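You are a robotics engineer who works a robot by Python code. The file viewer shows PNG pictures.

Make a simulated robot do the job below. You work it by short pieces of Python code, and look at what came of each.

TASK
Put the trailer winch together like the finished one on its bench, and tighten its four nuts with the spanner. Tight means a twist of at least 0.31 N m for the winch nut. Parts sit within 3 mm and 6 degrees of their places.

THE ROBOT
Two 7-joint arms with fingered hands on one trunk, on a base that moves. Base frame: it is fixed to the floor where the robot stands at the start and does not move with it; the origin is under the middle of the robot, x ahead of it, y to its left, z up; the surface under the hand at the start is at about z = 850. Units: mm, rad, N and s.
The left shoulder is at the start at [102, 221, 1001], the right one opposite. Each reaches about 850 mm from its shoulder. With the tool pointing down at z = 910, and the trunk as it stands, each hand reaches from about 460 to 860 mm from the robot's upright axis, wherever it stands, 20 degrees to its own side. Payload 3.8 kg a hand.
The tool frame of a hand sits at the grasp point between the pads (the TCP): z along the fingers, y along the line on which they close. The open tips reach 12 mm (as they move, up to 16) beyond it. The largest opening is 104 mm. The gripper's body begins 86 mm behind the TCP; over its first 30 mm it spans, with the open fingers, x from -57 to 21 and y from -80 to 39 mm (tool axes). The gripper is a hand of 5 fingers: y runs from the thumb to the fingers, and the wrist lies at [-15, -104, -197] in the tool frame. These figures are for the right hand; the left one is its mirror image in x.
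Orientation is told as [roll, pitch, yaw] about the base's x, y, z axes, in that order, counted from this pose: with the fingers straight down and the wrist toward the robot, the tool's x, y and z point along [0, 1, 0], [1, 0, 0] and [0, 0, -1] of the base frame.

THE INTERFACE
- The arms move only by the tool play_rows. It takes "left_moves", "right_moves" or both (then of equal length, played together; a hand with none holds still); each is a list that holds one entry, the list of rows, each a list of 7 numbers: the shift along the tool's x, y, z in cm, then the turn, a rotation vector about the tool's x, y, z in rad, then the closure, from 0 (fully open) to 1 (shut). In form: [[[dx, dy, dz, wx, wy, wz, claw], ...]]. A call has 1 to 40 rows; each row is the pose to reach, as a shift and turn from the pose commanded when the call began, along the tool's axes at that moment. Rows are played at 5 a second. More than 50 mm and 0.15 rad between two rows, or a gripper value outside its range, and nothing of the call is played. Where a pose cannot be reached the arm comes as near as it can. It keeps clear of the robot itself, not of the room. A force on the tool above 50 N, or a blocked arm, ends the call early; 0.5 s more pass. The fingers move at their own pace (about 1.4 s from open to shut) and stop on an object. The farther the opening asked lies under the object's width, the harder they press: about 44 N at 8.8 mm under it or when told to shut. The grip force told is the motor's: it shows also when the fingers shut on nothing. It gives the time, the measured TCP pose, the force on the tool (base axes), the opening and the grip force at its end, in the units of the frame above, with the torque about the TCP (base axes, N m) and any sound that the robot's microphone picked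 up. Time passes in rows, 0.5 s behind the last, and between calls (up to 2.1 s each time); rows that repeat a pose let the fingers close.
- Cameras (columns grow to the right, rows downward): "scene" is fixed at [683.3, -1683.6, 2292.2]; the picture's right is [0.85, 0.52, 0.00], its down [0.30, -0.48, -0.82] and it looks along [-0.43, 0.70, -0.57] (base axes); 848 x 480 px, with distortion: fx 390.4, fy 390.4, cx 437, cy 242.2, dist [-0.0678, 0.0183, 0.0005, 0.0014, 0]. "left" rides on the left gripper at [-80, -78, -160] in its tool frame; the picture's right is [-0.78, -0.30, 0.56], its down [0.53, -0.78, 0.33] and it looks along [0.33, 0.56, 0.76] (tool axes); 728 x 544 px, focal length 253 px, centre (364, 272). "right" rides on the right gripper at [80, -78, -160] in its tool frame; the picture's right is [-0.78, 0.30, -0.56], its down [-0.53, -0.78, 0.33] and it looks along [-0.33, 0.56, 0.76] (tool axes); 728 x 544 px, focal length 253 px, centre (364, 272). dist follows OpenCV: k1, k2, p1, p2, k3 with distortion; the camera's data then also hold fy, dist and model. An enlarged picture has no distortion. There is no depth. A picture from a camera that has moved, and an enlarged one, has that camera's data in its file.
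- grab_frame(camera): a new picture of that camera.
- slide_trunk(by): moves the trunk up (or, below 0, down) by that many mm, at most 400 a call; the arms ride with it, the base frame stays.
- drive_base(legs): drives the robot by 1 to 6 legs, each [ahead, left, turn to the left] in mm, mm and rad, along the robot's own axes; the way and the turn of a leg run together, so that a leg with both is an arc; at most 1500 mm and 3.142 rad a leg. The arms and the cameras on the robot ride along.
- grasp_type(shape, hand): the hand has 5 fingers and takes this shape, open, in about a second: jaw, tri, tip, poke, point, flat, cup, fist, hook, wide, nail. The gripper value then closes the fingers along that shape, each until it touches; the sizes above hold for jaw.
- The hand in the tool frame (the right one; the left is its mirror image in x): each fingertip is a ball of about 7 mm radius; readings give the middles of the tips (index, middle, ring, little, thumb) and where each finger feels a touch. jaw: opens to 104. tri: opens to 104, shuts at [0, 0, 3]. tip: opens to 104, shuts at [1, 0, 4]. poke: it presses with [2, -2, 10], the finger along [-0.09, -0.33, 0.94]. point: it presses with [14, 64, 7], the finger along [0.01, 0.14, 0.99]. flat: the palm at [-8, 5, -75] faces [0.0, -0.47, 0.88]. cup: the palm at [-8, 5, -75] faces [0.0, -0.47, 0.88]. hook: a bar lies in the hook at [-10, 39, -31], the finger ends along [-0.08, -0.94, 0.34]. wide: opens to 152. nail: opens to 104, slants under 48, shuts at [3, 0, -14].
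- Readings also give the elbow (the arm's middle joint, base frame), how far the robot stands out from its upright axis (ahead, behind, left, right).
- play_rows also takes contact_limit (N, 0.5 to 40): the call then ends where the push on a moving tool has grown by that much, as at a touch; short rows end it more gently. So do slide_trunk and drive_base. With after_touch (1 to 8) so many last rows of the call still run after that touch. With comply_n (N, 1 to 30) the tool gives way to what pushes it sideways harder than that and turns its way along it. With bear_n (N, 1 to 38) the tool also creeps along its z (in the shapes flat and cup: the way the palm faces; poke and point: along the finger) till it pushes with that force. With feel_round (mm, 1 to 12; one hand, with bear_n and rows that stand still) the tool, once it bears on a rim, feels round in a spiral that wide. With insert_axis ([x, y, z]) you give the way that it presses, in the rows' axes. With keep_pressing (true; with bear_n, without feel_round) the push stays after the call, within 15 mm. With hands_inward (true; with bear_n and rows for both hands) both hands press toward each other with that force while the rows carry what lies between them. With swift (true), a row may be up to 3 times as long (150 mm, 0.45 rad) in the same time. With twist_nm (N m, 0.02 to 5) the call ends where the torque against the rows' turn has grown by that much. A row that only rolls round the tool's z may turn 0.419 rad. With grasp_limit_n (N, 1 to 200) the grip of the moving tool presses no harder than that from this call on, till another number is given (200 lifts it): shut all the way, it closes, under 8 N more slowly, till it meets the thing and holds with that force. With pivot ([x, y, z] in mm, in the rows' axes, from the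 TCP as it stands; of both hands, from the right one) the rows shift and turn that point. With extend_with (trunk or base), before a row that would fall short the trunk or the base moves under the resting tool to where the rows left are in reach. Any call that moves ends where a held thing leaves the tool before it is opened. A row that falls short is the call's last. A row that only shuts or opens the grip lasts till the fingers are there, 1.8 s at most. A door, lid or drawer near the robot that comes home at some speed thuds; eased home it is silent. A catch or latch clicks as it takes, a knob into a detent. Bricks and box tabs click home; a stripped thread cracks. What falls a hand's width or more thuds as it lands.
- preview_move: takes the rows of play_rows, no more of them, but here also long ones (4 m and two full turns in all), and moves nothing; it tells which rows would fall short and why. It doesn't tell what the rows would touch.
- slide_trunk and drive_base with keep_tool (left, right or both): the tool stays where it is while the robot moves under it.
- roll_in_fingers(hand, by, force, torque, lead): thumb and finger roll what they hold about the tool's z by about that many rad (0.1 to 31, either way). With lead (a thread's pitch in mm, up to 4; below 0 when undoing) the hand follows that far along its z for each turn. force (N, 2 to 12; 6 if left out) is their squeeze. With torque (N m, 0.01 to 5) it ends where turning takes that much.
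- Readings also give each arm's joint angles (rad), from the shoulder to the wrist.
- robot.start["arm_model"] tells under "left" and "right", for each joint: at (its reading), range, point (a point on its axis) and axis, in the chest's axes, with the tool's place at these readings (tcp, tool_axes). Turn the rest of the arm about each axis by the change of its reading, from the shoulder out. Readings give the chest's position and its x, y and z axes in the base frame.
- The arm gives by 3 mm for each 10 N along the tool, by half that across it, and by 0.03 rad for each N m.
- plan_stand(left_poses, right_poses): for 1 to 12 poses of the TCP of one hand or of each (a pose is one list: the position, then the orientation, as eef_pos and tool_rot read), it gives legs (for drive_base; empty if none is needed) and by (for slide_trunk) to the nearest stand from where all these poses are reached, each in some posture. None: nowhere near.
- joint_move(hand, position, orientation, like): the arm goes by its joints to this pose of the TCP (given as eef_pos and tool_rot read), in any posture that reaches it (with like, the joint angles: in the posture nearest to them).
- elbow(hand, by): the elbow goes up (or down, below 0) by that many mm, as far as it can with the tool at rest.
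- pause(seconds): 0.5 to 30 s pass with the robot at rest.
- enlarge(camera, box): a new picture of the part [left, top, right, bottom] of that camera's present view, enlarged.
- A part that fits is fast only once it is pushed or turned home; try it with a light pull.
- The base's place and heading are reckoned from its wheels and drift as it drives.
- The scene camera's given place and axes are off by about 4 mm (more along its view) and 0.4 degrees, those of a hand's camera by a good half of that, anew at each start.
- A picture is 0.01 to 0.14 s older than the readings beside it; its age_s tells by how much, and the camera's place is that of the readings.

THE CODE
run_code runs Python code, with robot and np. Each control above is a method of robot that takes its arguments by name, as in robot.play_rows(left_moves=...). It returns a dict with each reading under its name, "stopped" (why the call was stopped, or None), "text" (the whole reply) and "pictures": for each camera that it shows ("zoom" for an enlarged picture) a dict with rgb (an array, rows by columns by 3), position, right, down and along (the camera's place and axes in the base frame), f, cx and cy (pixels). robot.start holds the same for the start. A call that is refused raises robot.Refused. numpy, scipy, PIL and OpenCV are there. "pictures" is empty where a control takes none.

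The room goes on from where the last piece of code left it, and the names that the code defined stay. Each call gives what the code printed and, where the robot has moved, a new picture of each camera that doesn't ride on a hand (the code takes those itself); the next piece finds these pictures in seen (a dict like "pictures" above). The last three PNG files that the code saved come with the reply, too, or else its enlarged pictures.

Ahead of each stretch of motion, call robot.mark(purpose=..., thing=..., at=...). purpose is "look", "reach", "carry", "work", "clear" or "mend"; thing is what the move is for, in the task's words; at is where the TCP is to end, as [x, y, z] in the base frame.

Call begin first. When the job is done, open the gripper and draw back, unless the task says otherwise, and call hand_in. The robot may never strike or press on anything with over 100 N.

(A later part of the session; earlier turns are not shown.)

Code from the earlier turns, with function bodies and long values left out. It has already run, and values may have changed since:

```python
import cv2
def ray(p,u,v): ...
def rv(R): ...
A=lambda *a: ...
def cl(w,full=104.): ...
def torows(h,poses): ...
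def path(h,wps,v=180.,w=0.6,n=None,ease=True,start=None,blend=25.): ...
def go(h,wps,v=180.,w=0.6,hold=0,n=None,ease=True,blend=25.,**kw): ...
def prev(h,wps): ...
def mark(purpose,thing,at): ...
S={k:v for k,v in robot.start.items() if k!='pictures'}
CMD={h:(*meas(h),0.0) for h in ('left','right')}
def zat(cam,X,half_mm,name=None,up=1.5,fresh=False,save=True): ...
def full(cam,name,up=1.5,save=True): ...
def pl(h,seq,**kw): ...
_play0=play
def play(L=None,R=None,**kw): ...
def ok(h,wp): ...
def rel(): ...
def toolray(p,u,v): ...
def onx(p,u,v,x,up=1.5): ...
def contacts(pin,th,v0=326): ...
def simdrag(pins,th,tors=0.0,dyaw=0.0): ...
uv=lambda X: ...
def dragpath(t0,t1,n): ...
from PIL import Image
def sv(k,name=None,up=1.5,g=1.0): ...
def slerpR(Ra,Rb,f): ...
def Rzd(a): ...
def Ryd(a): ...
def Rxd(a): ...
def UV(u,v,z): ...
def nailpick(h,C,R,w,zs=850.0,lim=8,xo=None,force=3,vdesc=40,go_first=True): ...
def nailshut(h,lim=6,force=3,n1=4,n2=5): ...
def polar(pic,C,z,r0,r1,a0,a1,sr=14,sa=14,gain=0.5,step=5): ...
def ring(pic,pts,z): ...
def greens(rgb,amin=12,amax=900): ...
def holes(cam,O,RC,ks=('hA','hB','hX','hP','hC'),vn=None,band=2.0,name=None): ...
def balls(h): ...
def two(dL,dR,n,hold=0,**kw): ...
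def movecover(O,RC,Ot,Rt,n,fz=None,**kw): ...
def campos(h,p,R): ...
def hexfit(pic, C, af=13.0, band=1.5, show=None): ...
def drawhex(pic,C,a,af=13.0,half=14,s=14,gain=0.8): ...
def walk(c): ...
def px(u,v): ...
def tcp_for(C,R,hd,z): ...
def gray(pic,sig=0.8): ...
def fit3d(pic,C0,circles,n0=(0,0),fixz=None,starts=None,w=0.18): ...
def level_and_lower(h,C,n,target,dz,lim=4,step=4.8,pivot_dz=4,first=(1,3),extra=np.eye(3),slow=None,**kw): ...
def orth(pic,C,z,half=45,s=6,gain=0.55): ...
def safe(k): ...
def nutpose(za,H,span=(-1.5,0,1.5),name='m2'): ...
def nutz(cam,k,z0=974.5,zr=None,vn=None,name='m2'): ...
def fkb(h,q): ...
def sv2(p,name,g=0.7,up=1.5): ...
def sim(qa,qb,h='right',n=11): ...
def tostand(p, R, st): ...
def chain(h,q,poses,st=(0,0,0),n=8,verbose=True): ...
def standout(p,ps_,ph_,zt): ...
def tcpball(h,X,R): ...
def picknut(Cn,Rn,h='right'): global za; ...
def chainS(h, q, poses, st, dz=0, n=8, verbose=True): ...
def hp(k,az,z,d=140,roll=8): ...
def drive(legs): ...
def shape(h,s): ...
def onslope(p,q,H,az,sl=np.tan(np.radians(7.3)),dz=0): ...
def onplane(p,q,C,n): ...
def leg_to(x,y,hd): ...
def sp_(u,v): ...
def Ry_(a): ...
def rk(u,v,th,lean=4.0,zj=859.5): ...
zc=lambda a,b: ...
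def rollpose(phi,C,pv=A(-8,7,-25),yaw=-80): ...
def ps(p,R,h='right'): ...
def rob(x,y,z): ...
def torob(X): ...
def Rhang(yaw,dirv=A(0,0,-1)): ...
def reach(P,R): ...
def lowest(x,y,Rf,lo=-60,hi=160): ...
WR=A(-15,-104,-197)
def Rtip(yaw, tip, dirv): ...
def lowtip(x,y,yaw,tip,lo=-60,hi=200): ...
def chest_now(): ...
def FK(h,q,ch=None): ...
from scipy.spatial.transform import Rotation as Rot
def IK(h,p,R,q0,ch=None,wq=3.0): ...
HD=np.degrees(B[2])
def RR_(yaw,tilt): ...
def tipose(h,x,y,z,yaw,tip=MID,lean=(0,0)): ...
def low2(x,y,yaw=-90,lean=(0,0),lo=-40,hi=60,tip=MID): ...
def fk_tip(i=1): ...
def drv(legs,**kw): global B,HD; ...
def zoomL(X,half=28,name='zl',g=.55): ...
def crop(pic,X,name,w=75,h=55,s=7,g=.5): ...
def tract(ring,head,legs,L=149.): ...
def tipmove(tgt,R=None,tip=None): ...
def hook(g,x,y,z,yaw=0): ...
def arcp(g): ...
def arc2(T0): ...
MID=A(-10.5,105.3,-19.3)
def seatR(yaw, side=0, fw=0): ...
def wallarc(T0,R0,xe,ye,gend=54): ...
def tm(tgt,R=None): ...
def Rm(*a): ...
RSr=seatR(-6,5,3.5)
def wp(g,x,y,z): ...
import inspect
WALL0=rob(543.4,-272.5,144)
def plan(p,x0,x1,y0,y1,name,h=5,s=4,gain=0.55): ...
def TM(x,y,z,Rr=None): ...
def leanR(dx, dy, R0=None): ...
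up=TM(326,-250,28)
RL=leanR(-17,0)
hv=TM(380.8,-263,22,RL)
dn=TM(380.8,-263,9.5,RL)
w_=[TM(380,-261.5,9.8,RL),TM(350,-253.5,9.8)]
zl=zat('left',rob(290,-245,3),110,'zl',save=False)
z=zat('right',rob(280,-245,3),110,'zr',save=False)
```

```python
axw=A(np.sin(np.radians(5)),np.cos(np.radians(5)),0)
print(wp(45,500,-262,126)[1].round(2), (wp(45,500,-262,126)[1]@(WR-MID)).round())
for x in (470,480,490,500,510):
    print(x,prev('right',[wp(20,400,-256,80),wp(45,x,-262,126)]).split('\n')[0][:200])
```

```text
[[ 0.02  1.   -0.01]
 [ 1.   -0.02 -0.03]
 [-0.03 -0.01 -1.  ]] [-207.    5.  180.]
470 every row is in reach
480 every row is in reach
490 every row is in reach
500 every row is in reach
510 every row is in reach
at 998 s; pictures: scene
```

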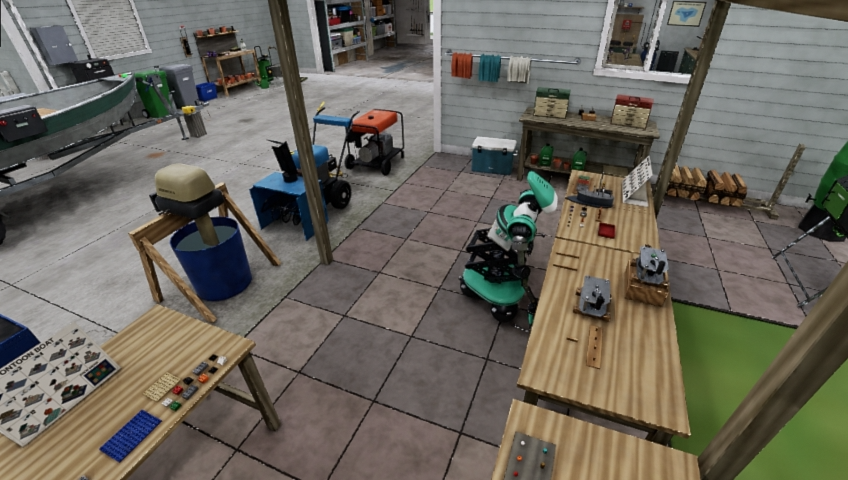

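```python
mark('mend','spanner',CMD['right'][0]+Rzd(HD)@A(-63,29,0))
drv([[-63,29,0]])
RS=Rzd(HD)@RSr
print(fk_tip(),S['right_wrist_force'],S['right_touch'],'wall odom',torob(WALL0))
z=zat('right',rob(260,-245,3),90,'zr',save=False)
fR=plan(z,170,400,-320,-180,'planR',h=6,s=4)
z2=zat('right',rob(470,-260,3),60,'zr',save=False)
fR2=plan(z2,430,520,-310,-210,'planR2',h=1,s=6)
print(torob(z2['position']))
zl=zat('left',rob(470,-260,3),60,'zl',save=False)
fL=plan(zl,430,520,-310,-210,'planL',h=1,s=6)
```

```text
None [-239.1    681.1      0.174] uv [-117.2  712.3] None
[ 346.688 -257.079    9.265] [-0.1, -0.5, -1.0] [None, [-9.5, 106.2, -20.3], None, None, None] wall odom [ 479.673 -267.963  144.   ]
[ 334.934 -142.233  230.   ]
at 999 s; pictures: scene, planR.png, planR2.png, planL.png
```

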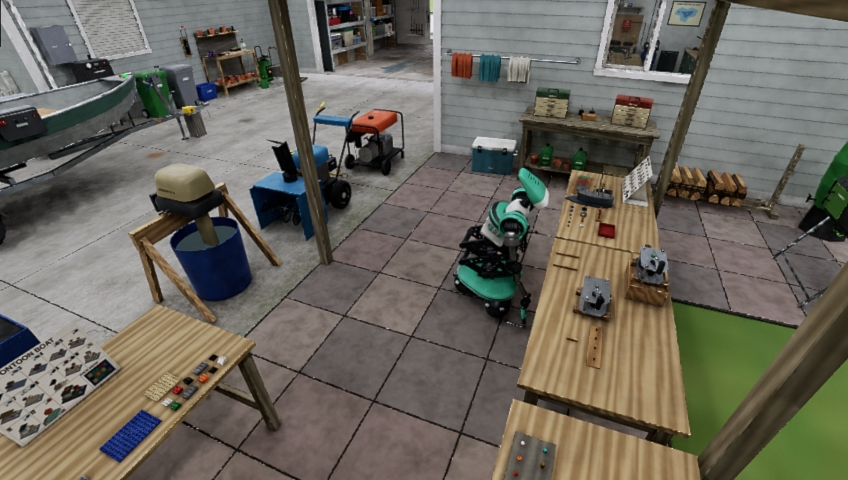

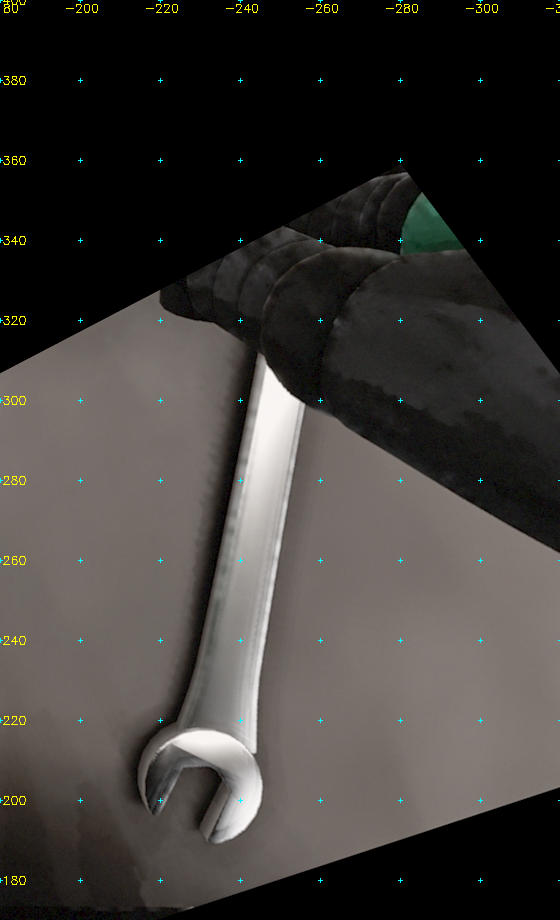

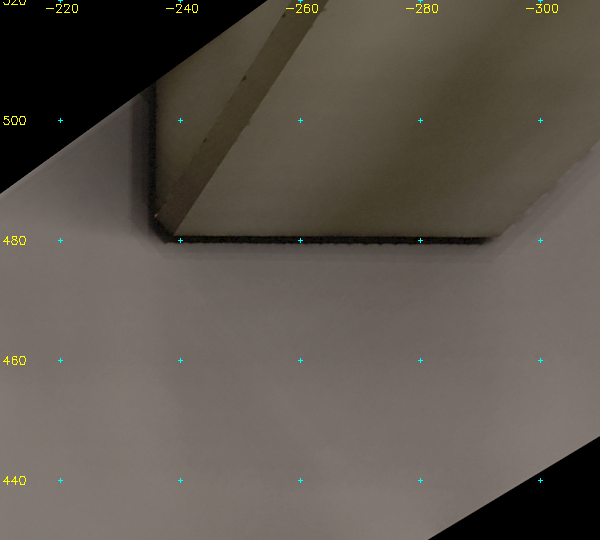

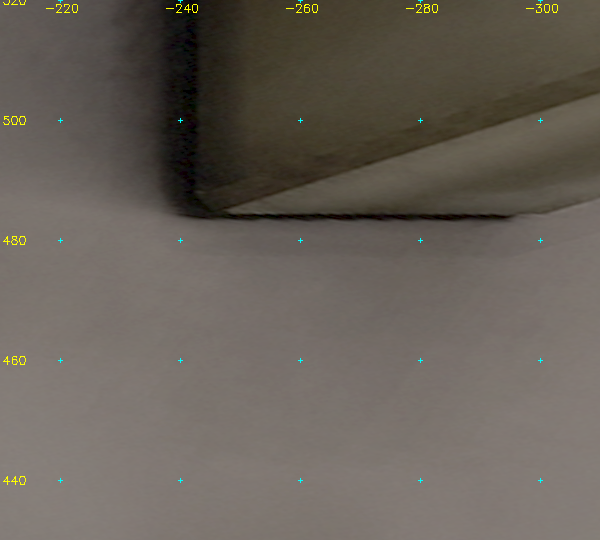

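```python
axw=A(0.139,0.99,0); axw=axw/np.linalg.norm(axw)
p,R,c=CMD['right']; t0=torob(p+R@MID); print('cmd tip',t0, np.degrees(np.linalg.norm(rv((Rzd(HD)@RSr).T@R))))
x0,y0=347.5,-257.0
XW=479.5; xa=XW-14; ya=-264
tab=[(0,1.5,0),(0,4.5,.01),(4,9,.07),(13,18,.24),(25,30,.52),(36,41,.79),(43,48,.94),(45,50.5,1.0)]
wa=[wp(g,x0+f*(xa-x0),y0+f*(ya-y0),8.5+158*np.sin(np.radians(gs))) for g,gs,f in tab]
za=8.5+158*np.sin(np.radians(50.5))
wa+= [wp(45,xa+d*np.sin(np.radians(50)),ya,za-d*np.cos(np.radians(50))) for d in (4.2,8.2)]
assert ok('right',wa)
mark('mend','spanner',wa[-1][0])
F=0
for zc in (8.0,7.0,6.2,5.4,4.6,3.8,3.0):
    pl('right',[TM(x0,y0,zc)])
    F=S['right_wrist_force'][2]; print(zc,fk_tip().round(1),S['right_wrist_force'])
    if F>21 or S['stopped']: break
if F>14 and not S['stopped']:
    pl('right',wa,swift=True)
    print(S['stopped'],fk_tip(),S['right_wrist_force'],S['right_touch'],S.get('heard') if 'heard' in S['text'] else '')
zoomL(rob(430,-264,80),70,'zl')
pR=full('right','R')
```

```text
cmd tip [ 348.013 -257.243    9.803] 0.3205631476029312
8.0 [ 348.2 -259.     8.9] [-0.5, -0.1, 2.9]
7.0 [ 347.  -258.3    5.7] [-2.6, 0.5, 5.0]
6.2 [ 346.2 -257.8    5.3] [-0.1, -0.5, 2.4]
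5.4 [ 350.7 -257.7    7.9] [-3.8, -0.3, 6.3]
4.6 [ 355.  -258.2    5.6] [-0.8, -0.6, 7.4]
3.8 [ 354.3 -258.8    6.9] [-3.1, 0.1, 22.9]
None [ 468.11  -266.888  124.248] [-5.1, -0.9, 1.3] [None, [-12.5, 105.1, -21.0], None, None, None]
at 1006 s; pictures: scene, zl.png, R.png
```

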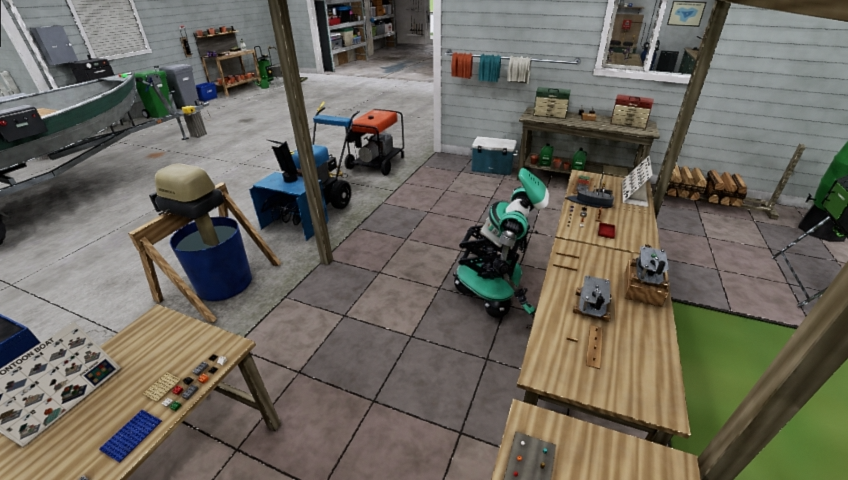

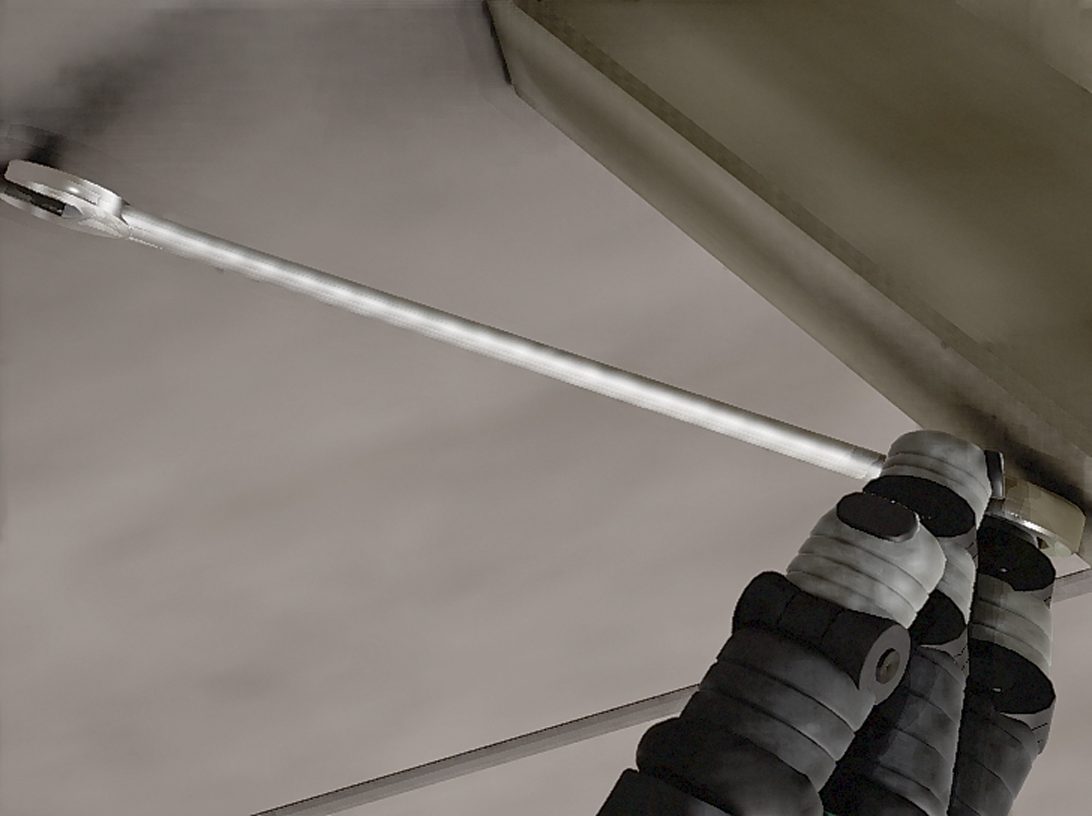

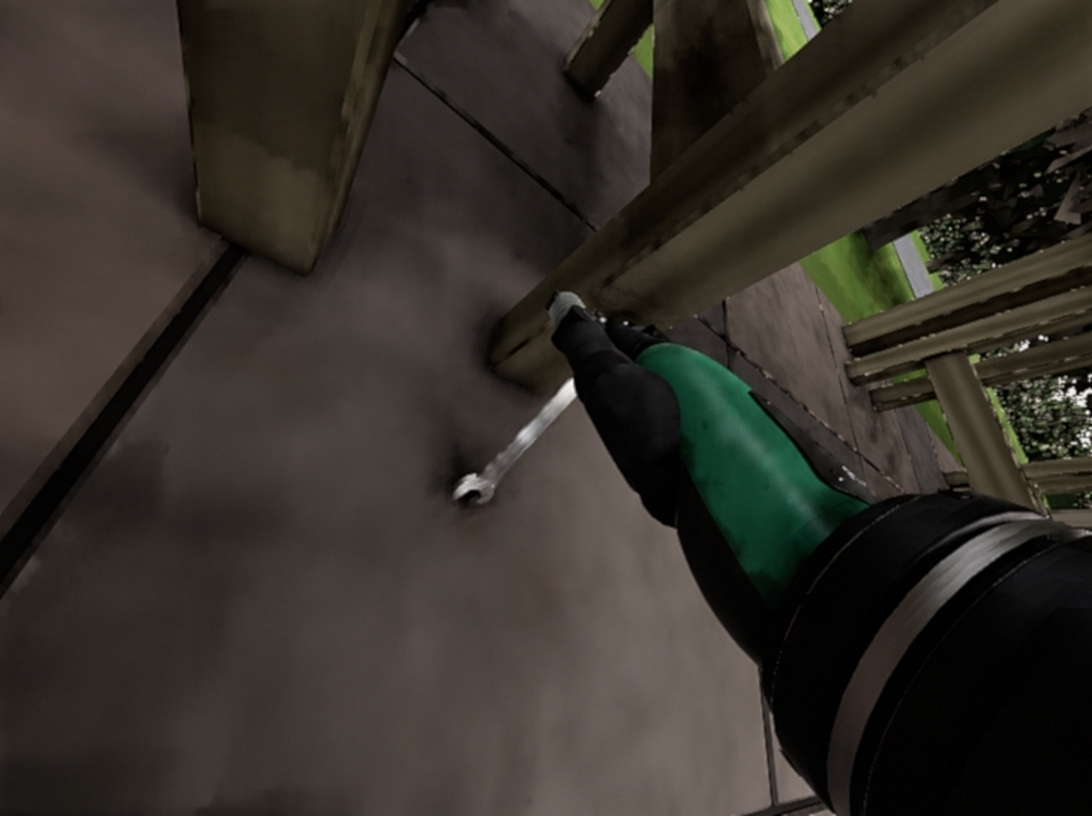

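```python
tip=fk_tip(); print(tip,S['right_fingertips'])
zl=zoomL(rob(*tip),14,'zl')
zr=zat('right',rob(*tip),30,'zr')
zh=zat('right',rob(372,-250,8),30,'zh')
print(zl is None)
```

```text
[ 468.11  -266.888  124.248] [[11.4, 94.1, -20.8], [-12.1, 104.4, -17.0], [-31.9, 98.4, -23.9], [-55.1, 75.8, -37.1], [39.5, 57.1, -47.4]]
False
at 1006 s; pictures: zl.png, zr.png, zh.png
```

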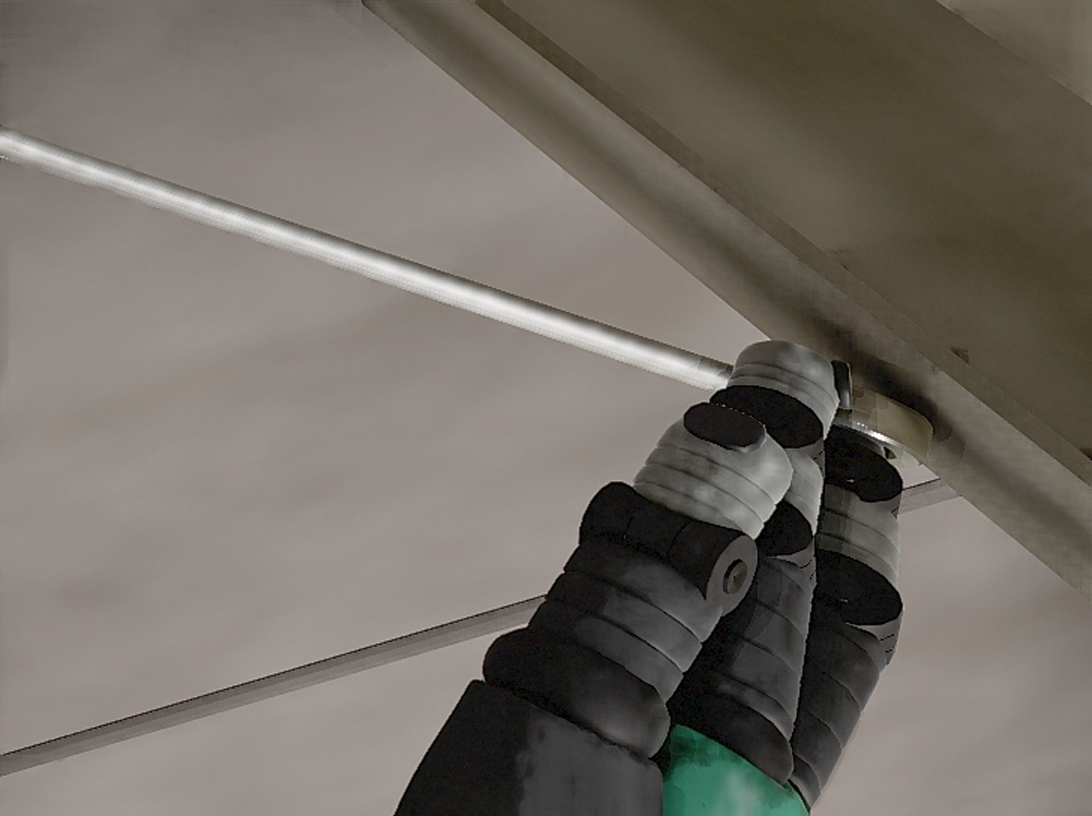

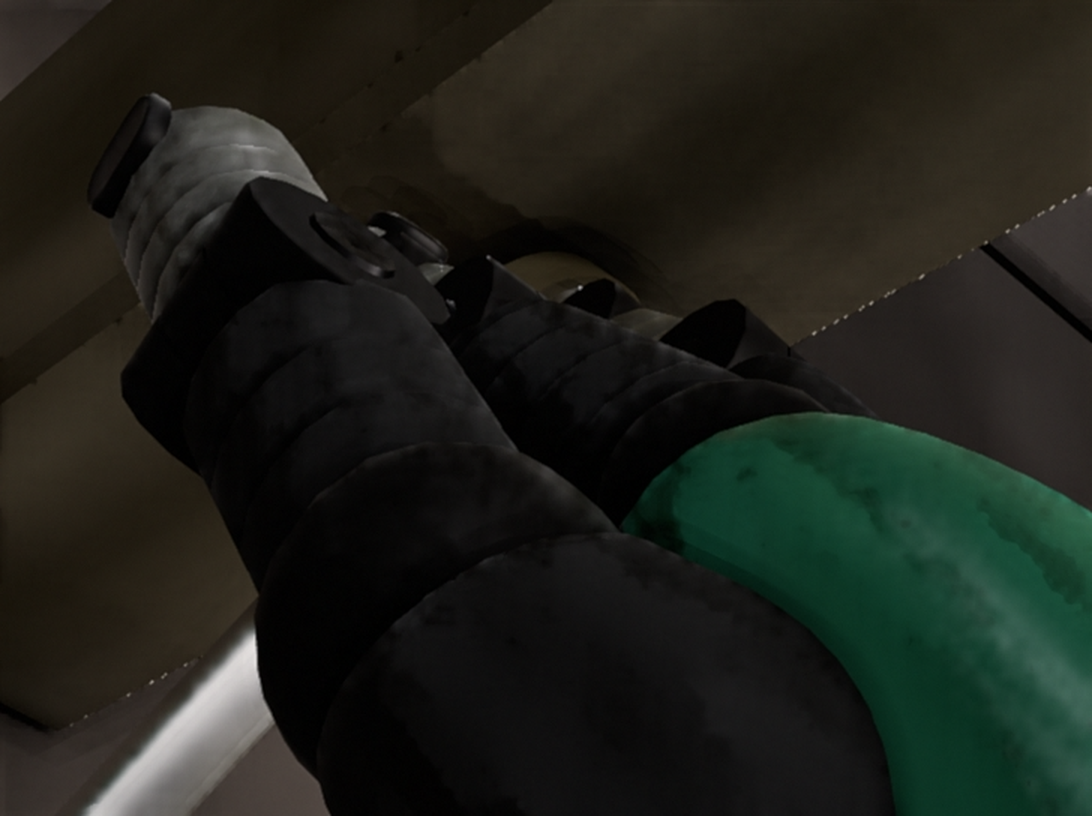

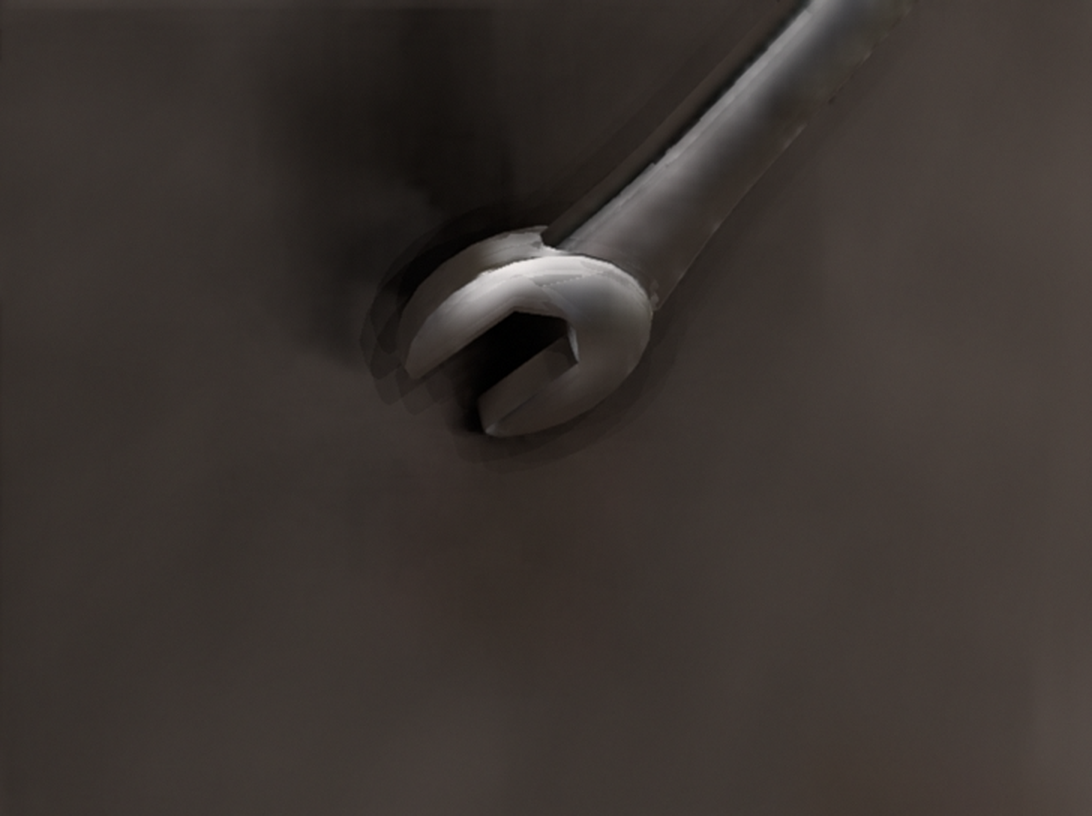

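```python
p,R,c=CMD['right']; print(torob(p+R@MID))
tabU=[(46,468.5,133),(49,467,165),(56,466.5,225),(69,466.5,330),(83,466.5,450)]
wu=[wp(g,x,-265,z) for g,x,z in tabU]
for w_ in wu: print(torob(w_[0]+w_[1]@WR).round())
print(prev('right',wu))
print(prev('right',wu+[wp(100,440,-265,520)]))
```

```text
[ 471.782 -264.     125.146]
[ 263. -215.  308.]
[ 253. -213.  329.]
[ 234. -211.  361.]
[ 210. -207.  409.]
[ 199. -206.  464.]
every row is in reach
right fingertips at the last pose, as now bent (base frame): [[257.0, 523.0, 444.0], [266.0, 499.0, 448.0], [256.0, 480.0, 449.0], [230.0, 459.0, 447.0], [214.0, 555.0, 442.0]]
every row is in reach
right fingertips at the last pose, as now bent (base frame): [[233.0, 518.0, 512.0], [240.0, 495.0, 518.0], [231.0, 475.0, 516.0], [206.0, 454.0, 506.0], [192.0, 550.0, 497.0]]
at 1006 s; pictures: scene
```

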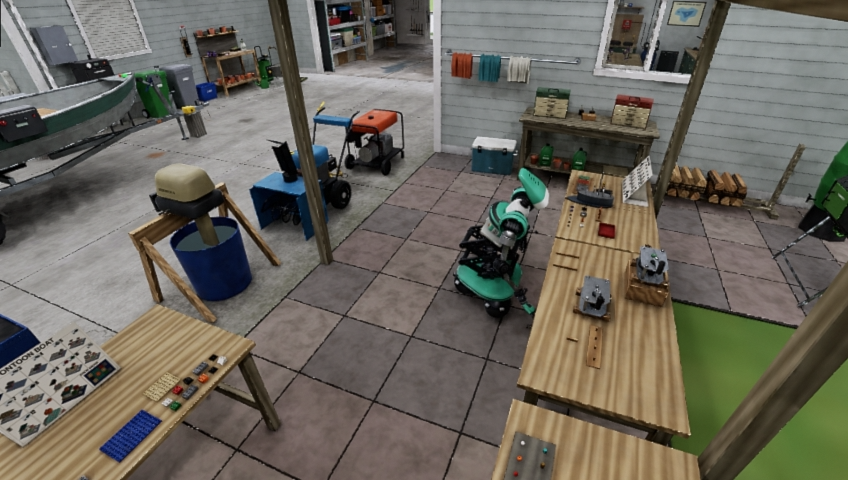

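```python
zs=A(125,133,165,225,330,450); gs=A(45,46,49,56,69,83); xs=A(471.8,468.5,467,466.5,466.5,466.5)
N=14
t=np.linspace(0,1,N+1)[1:]; s=3*t**2-2*t**3
zz=125+325*s
seq=[wp(np.interp(z_,zs,gs),np.interp(z_,zs,xs),-265,z_) for z_ in zz]
mark('mend','spanner',seq[-1][0])
pl('right',seq)
print(S['stopped'],fk_tip(),S['right_wrist_force'],S['right_touch'] if 'right_touch' in S['text'] else 'no touch',S['right_fingertips'][1],'heard' in S['text'])
pR=full('right','R'); pL=full('left','L')
```

```text
None [ 466.88  -265.757  451.168] [-0.3, -0.7, -1.3] [None, [-11.0, 108.0, -22.9], None, None, None] [-11.4, 106.1, -20.8] False
at 1010 s; pictures: scene, R.png, L.png
```

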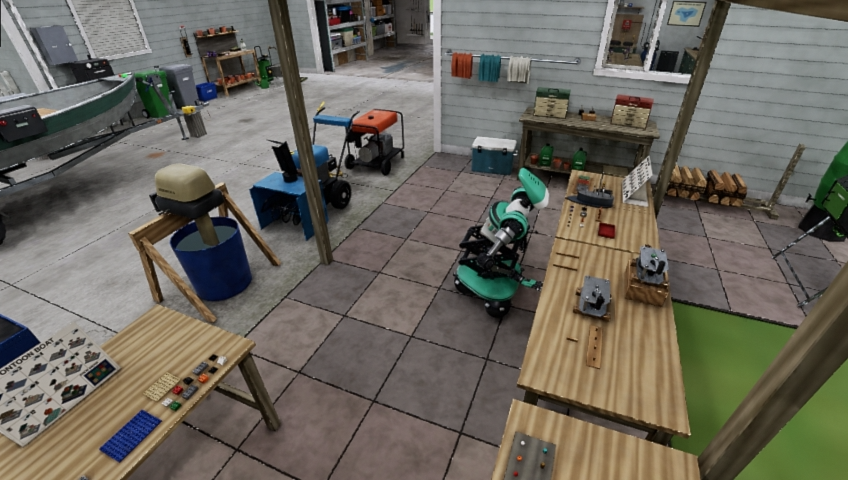

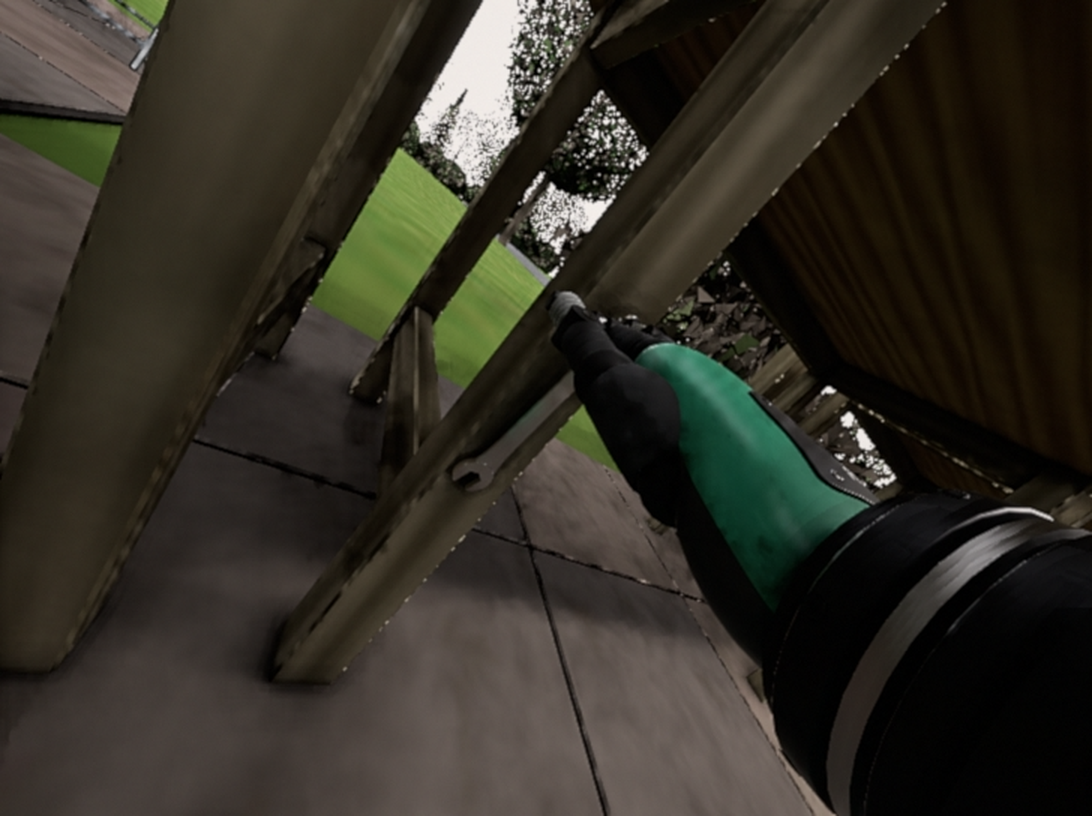

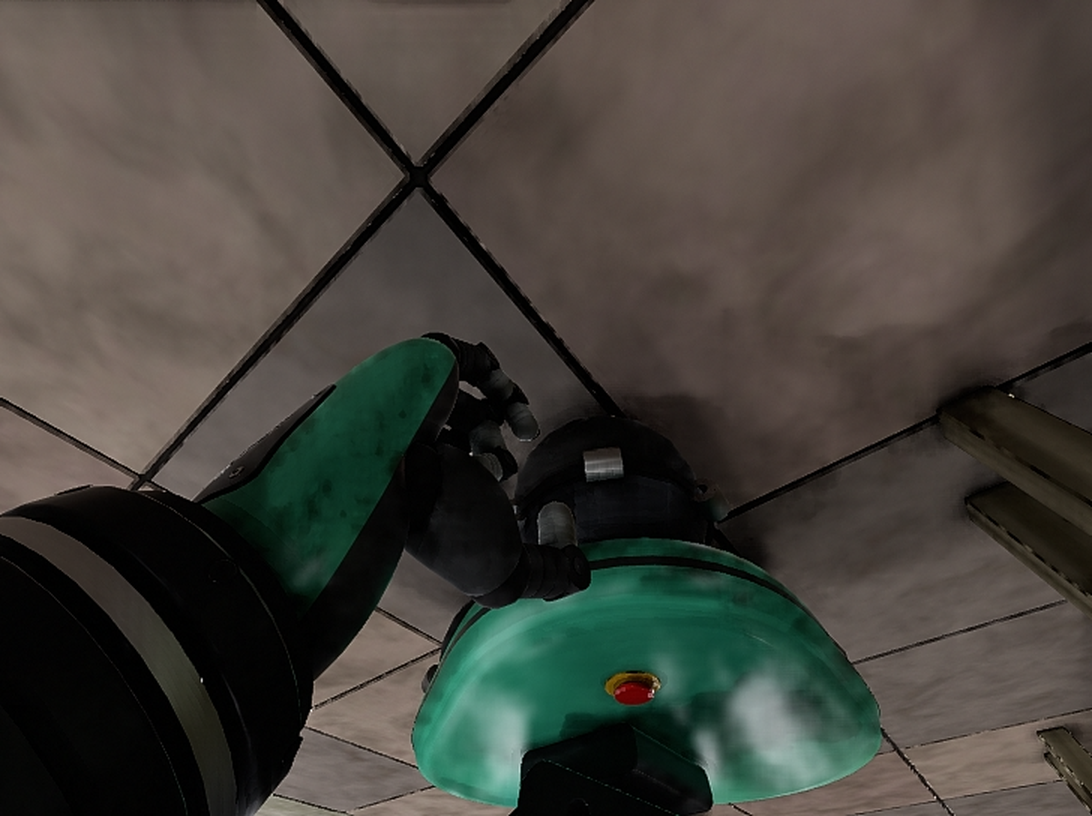

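```python
tip=fk_tip()
zr2=zat('right',rob(*tip),30,'zr',save=False)
def sidebyside(ps,name,box=None,g=0.45,s=1):
    ims=[]
    for p in ps:
        im=np.asarray(p['rgb']).astype(float)
        if box: im=im[box[1]:box[3],box[0]:box[2]]
        im=(255*(im/255)**g).astype(np.uint8)
        ims.append(cv2.resize(im,None,fx=s,fy=s,interpolation=cv2.INTER_CUBIC))
    Image.fromarray(np.hstack(ims)).save(name+'.png')
sidebyside([zr,zr2],'cmp',(240,110,520,300),s=2.5)
zh2=zat('right',rob(462,-262,302),30,'zh')
```

```text
at 1010 s; pictures: cmp.png, zh.png
```

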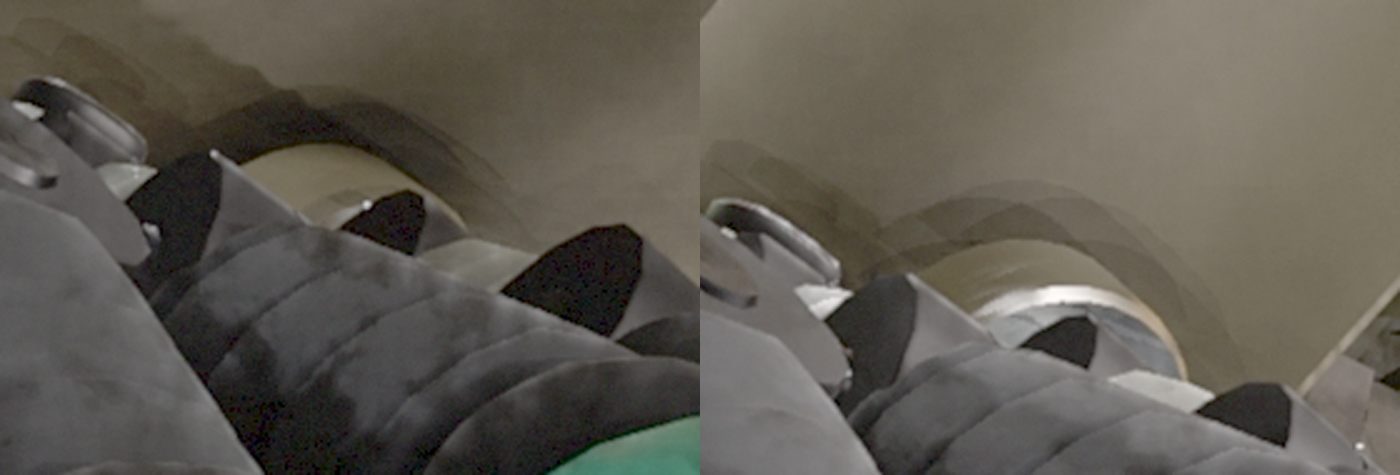

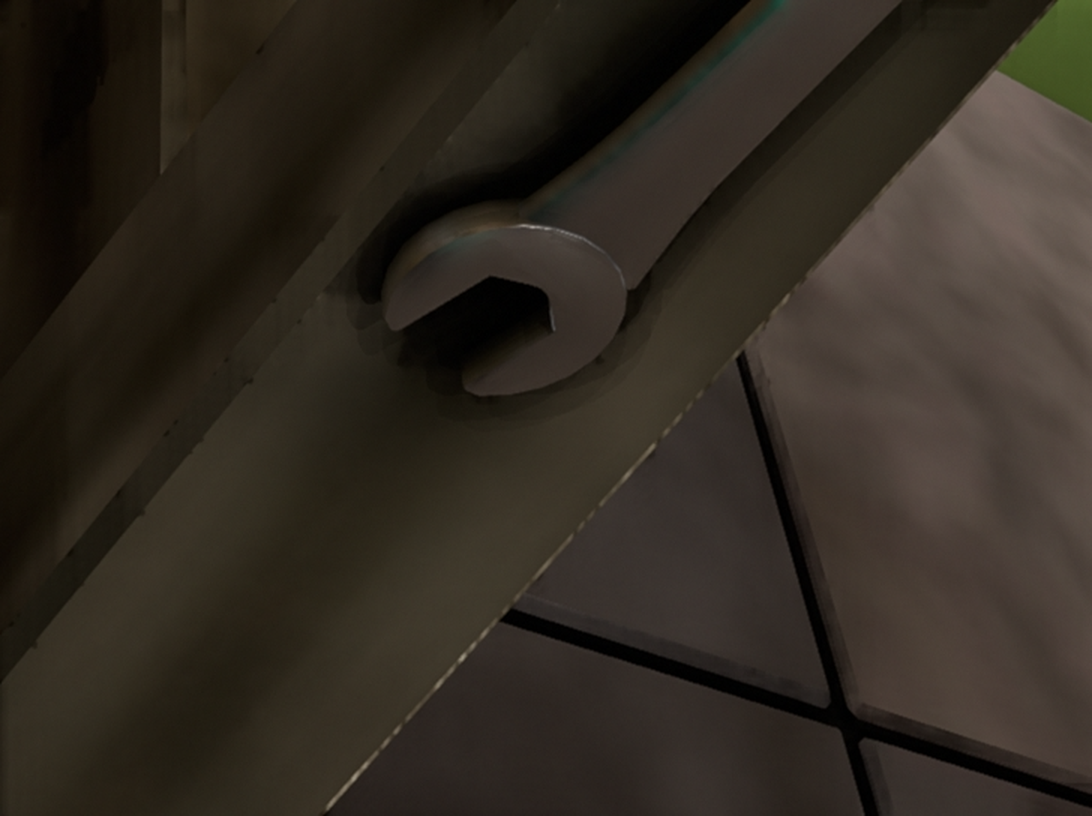

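```python
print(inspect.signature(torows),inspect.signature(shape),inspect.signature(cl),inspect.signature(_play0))
# head position from the right camera
ringc=rob(*fk_tip())+Rzd(HD)@A(1,0,0)
d=ray(zh2,492/1.5,325/1.5); o=np.array(zh2['position'])
d=d[1] if isinstance(d,tuple) else d
b=d@(o-ringc); cc=(o-ringc)@(o-ringc)-149.5**2
for sg in (1,-1): print(torob(o+d*(-b+sg*np.sqrt(b*b-cc))).round(1))
def RLw(yaw):  # left hand sideways: z to the right, fingers on the far side, index up
    return Rzd(HD)@Rzd(yaw)@np.array([[0,0,-1.],[1,0,0],[0,-1,0]]).T
ZR=570
cw=cl(46)
Lw=[(rob(330,230,380),Rot.from_matrix([CMD['left'][1],RLw(15)]).mean().as_matrix(),cw),(rob(400,-60,450),RLw(15),cw),(rob(420,-190,ZR-115),RLw(15),cw),(rob(458,-212,ZR-115),RLw(15),cw)]
Rw=[wp(83,466.5,-265,480),wp(84,466.5,-258,540),wp(85,466.5,-250,ZR),wp(85,466.5,-250,ZR)]
print(np.degrees(np.linalg.norm(rv(CMD['left'][1].T@RLw(15)))))
r=robot.preview_move(left_moves=[torows('left',Lw)] if np.ndim(torows('left',Lw))==2 else torows('left',Lw),right_moves=[torows('right',Rw)] if np.ndim(torows('right',Rw))==2 else torows('right',Rw))
print(r['text'])
```

```text
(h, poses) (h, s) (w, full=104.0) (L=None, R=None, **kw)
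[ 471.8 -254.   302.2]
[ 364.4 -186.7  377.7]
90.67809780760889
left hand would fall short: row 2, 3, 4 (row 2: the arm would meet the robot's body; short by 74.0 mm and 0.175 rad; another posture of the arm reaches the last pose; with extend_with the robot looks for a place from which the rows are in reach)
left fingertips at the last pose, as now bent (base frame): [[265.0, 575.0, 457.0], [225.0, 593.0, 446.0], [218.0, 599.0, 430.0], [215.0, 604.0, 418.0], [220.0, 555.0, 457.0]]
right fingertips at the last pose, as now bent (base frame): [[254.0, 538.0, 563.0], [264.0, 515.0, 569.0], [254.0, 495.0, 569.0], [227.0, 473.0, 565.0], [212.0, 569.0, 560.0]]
at 1010 s; pictures: scene
```

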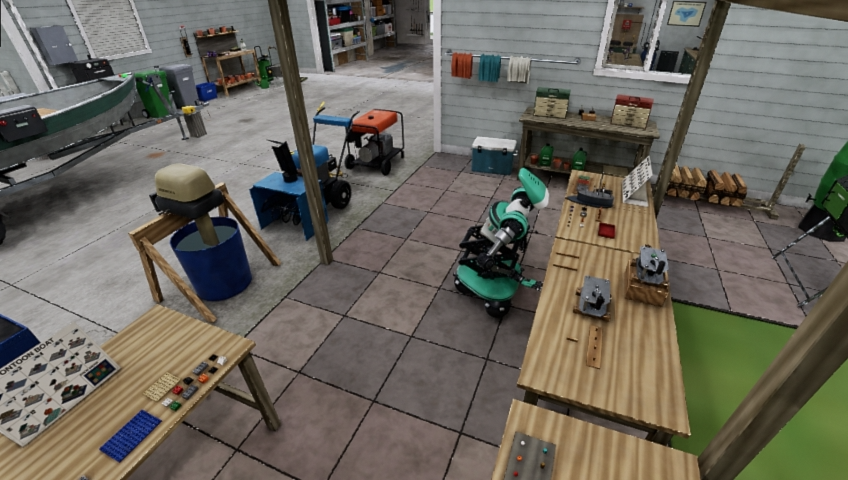

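```python
def rows2(h,w_):
    t=torows(h,w_); return [t] if np.ndim(t)==2 else t
def prev2(Lw,Rw):
    n=max(len(Lw),len(Rw)); Lw=list(Lw)+[Lw[-1]]*(n-len(Lw)); Rw=list(Rw)+[Rw[-1]]*(n-len(Rw))
    return robot.preview_move(left_moves=rows2('left',Lw),right_moves=rows2('right',Rw))['text'].split('\n')[0][:260]
for ZR in (570,620):
  for yaw in (15,30):
    for via in ([(380,250,480),(410,0,500)],[(400,300,560),(420,50,560)]):
        Lw=[(rob(*via[0]),RLw(yaw+25),cw),(rob(*via[1]),RLw(yaw+15),cw),(rob(420,-190,ZR-115),RLw(yaw),cw),(rob(458,-212,ZR-115),RLw(yaw),cw)]
        Rw=[wp(82,466.5,-265,480),wp(82,466.5,-258,540),wp(82,466.5,-250,ZR),wp(82,466.5,-250,ZR)]
        print(ZR,yaw,via[0],prev2(Lw,Rw))
for j in robot.start['arm_model']['left']['joints'] if 'joints' in robot.start['arm_model']['left'] else []: print(j.get('range'))
print(robot.start['arm_model']['left'].keys())
```

```text
570 15 (380, 250, 480) left hand would fall short: row 2, 3, 4 (row 2: the arm would meet the robot's body; short by 78.0 mm and 0.052 rad; another posture of the arm reaches the last pose; with extend_with the robot looks for a place from which the rows are in reach)
570 15 (400, 300, 560) left hand would fall short: row 2, 3, 4 (row 2: the arm would meet the robot's body; short by 16.0 mm and 0.017 rad; another posture of the arm reaches the last pose; with extend_with the robot looks for a place from which the rows are in reach)
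570 30 (380, 250, 480) left hand would fall short: row 1, 2, 3, 4 (row 1: the arm would meet the robot's body; short by 7.0 mm and 0.035 rad; no clear posture reaches the last pose from here; it does with the base -71.0 mm ahead and -71.0 to the left; it does with the tool turned by
570 30 (400, 300, 560) left hand would fall short: row 2, 3, 4 (row 2: the arm would meet the robot's body; short by 87.0 mm and 0.07 rad; no clear posture reaches the last pose from here; it does with the base -71.0 mm ahead and -71.0 to the left; it does with the tool turned by [0
620 15 (380, 250, 480) left hand would fall short: row 2, 3, 4 (row 2: the arm would meet the robot's body; short by 78.0 mm and 0.052 rad; the last pose is in reach with the trunk moved by 100.0 mm; with extend_with the robot looks for a place from which the rows are in reach)
620 15 (400, 300, 560) left hand would fall short: row 2, 3, 4 (row 2: the arm would meet the robot's body; short by 16.0 mm and 0.017 rad; the last pose is in reach with the trunk moved by 100.0 mm; with extend_with the robot looks for a place from which the rows are in reach)
620 30 (380, 250, 480) left hand would fall short: row 1, 2, 3, 4 (row 1: the arm would meet the robot's body; short by 7.0 mm and 0.035 rad; no clear posture reaches the last pose from here; it does with the base -71.0 mm ahead and -71.0 to the left; it does with the tool turned by
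620 30 (400, 300, 560) left hand would fall short: row 2, 3, 4 (row 2: the arm would meet the robot's body; short by 87.0 mm and 0.07 rad; no clear posture reaches the last pose from here; it does with the base -71.0 mm ahead and -71.0 to the left; it does with the tool turned by [0
dict_keys(['at', 'range', 'point', 'axis', 'slides', 'tcp', 'tool_axes'])
at 1010 s; pictures: scene
```

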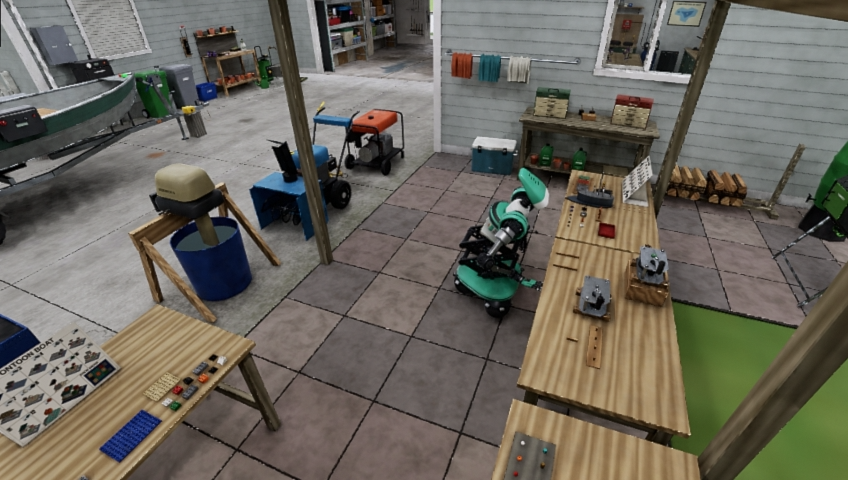

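```python
for ZR in (570,640):
  for yaw in (0,8,15):
    for xv in (420,445):
        Lw=[(rob(380,300,520),RLw(yaw+20),cw),(rob(xv,100,ZR-100),RLw(yaw),cw),(rob(xv,-60,ZR-115),RLw(yaw),cw),(rob(xv,-190,ZR-115),RLw(yaw),cw),(rob(458,-212,ZR-115),RLw(yaw),cw)]
        Rw=[wp(82,466.5,-265,480),wp(82,466.5,-258,540),wp(82,466.5,-250,ZR),wp(82,466.5,-250,ZR)]
        print(ZR,yaw,xv,prev2(Lw,Rw)[:170])
print(np.round(robot.start['arm_model']['left']['range'],2))
```

```text
570 0 420 left hand would fall short: row 4, 5 (row 4: the arm would meet the robot's body; short by 106.0 mm and 0.0 rad; another posture of the arm reaches the last pose; with ex
570 0 445 left hand would fall short: row 4, 5 (row 4: the arm would meet the robot's body; short by 84.0 mm and 0.0 rad; another posture of the arm reaches the last pose; with ext
570 8 420 left hand would fall short: row 3, 4, 5 (row 3: the arm would meet the robot's body; short by 19.0 mm and 0.0 rad; another posture of the arm reaches the last pose; with 
570 8 445 left hand would fall short: row 3, 4, 5 (row 3: the arm would meet the robot's body; short by 10.0 mm and 0.0 rad; another posture of the arm reaches the last pose; with 
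570 15 420 left hand would fall short: row 3, 4, 5 (row 3: the arm would meet the robot's body; short by 59.0 mm and 0.0 rad; another posture of the arm reaches the last pose; with 
570 15 445 left hand would fall short: row 3, 4, 5 (row 3: the arm would meet the robot's body; short by 55.0 mm and 0.0 rad; another posture of the arm reaches the last pose; with 
640 0 420 left hand would fall short: row 4 (row 4: the arm would meet the robot's body; short by 63.0 mm and 0.0 rad; another posture of the arm reaches the last pose; with extend
640 0 445 left hand would fall short: row 4, 5 (row 4: the arm would meet the robot's body; short by 41.0 mm and 0.0 rad; another posture of the arm reaches the last pose; with ext
640 8 420 left hand would fall short: row 3, 4, 5 (row 3: the arm would meet the robot's body; short by 9.0 mm and 0.0 rad; another posture of the arm reaches the last pose; with e
640 8 445 left hand would fall short: row 4, 5 (row 4: the arm would meet the robot's body; short by 118.0 mm and 0.0 rad; another posture of the arm reaches the last pose; with ex
640 15 420 left hand would fall short: row 3, 4, 5 (row 3: the arm would meet the robot's body; short by 46.0 mm and 0.0 rad; the last pose is in reach with the trunk moved by 50.0 
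640 15 445 left hand would fall short: row 3, 4, 5 (row 3: the arm would meet the robot's body; short by 38.0 mm and 0.0 rad; the last pose is in reach with the trunk moved by 50.0 
[[-1.15  2.97]
 [-0.4   2.57]
 [-2.57  2.57]
 [ 0.03  2.51]
 [-2.86  2.86]
 [-2.01  2.01]
 [-3.    3.  ]]
at 1010 s; pictures: scene
```

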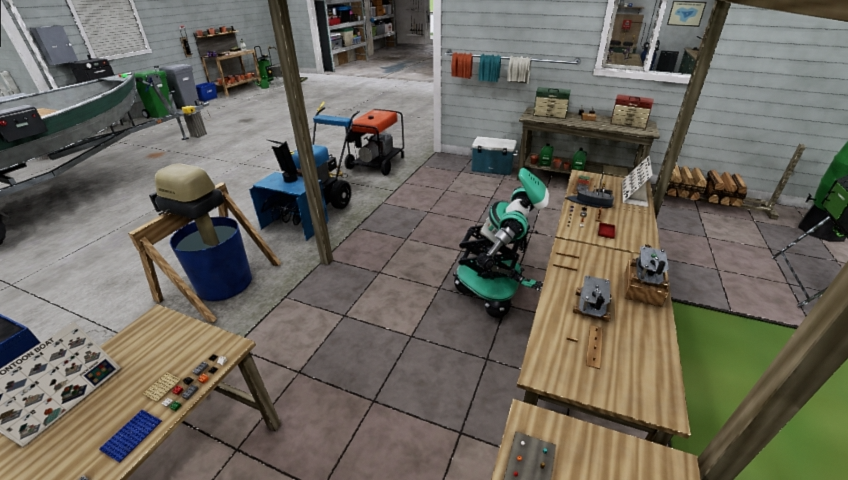

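```python
ZR=630
Lw=[(rob(350,330,470),Rot.from_matrix([CMD['left'][1],RLw(10),RLw(10)]).mean().as_matrix(),cw),(rob(415,110,ZR-115),RLw(3),cw)]
Rw=[wp(82,466.5,-258,540),wp(82,466.5,-250,ZR)]
print(prev2(Lw,Rw))
mark('mend','spanner',Lw[-1][0])
Ls=path('left',Lw,v=200,w=0.6); Rs=path('right',Rw,n=len(Ls)); print(len(Ls))
play(L=Ls,R=Rs)
print(S['stopped'],fk_tip(),S['right_wrist_force'],S['right_touch'] if 'right_touch' in S['text'] else 'no touch','heard' in S['text'])
print('elbow',torob(S['left_elbow']),S['left_joint angles'])
zr3=zat('right',rob(*fk_tip()),30,'zr',save=False)
sidebyside([zr2,zr3],'cmp',(240,110,520,300),s=2.5)
pL=full('left','L')
Lw=[(rob(425,-60,ZR-115),RLw(5),cw),(rob(430,-190,ZR-115),RLw(8),cw),(rob(458,-205,ZR-115),RLw(10),cw)]
print(prev('left',Lw).split('\n')[0])
```

```text
right hand would fall short: row 2 (row 2: joint 4 at its end (1 is at the shoulder); short by 24.0 mm and 0.0 rad; the last pose is in reach with the trunk moved by 50.0 mm; with extend_with the robot looks for a place from which the rows are in reach)
18
!! SHORT
None [ 466.853 -251.092  602.049] [-0.3, 0.0, -0.9] [None, [-9.4, 103.9, -18.6], None, None, None] False
elbow [-24.051 377.26  692.4  ] [-0.367, 0.545, 0.211, 1.909, 2.41, -0.808, -0.419]
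left hand would fall short: row 2, 3 (row 2: the arm would meet the robot's body; short by 97.0 mm and 0.035 rad; another posture of the arm reaches the last pose; with extend_with the robot looks for a place from which the rows are in reach)
at 1014 s; pictures: scene, cmp.png, L.png
```

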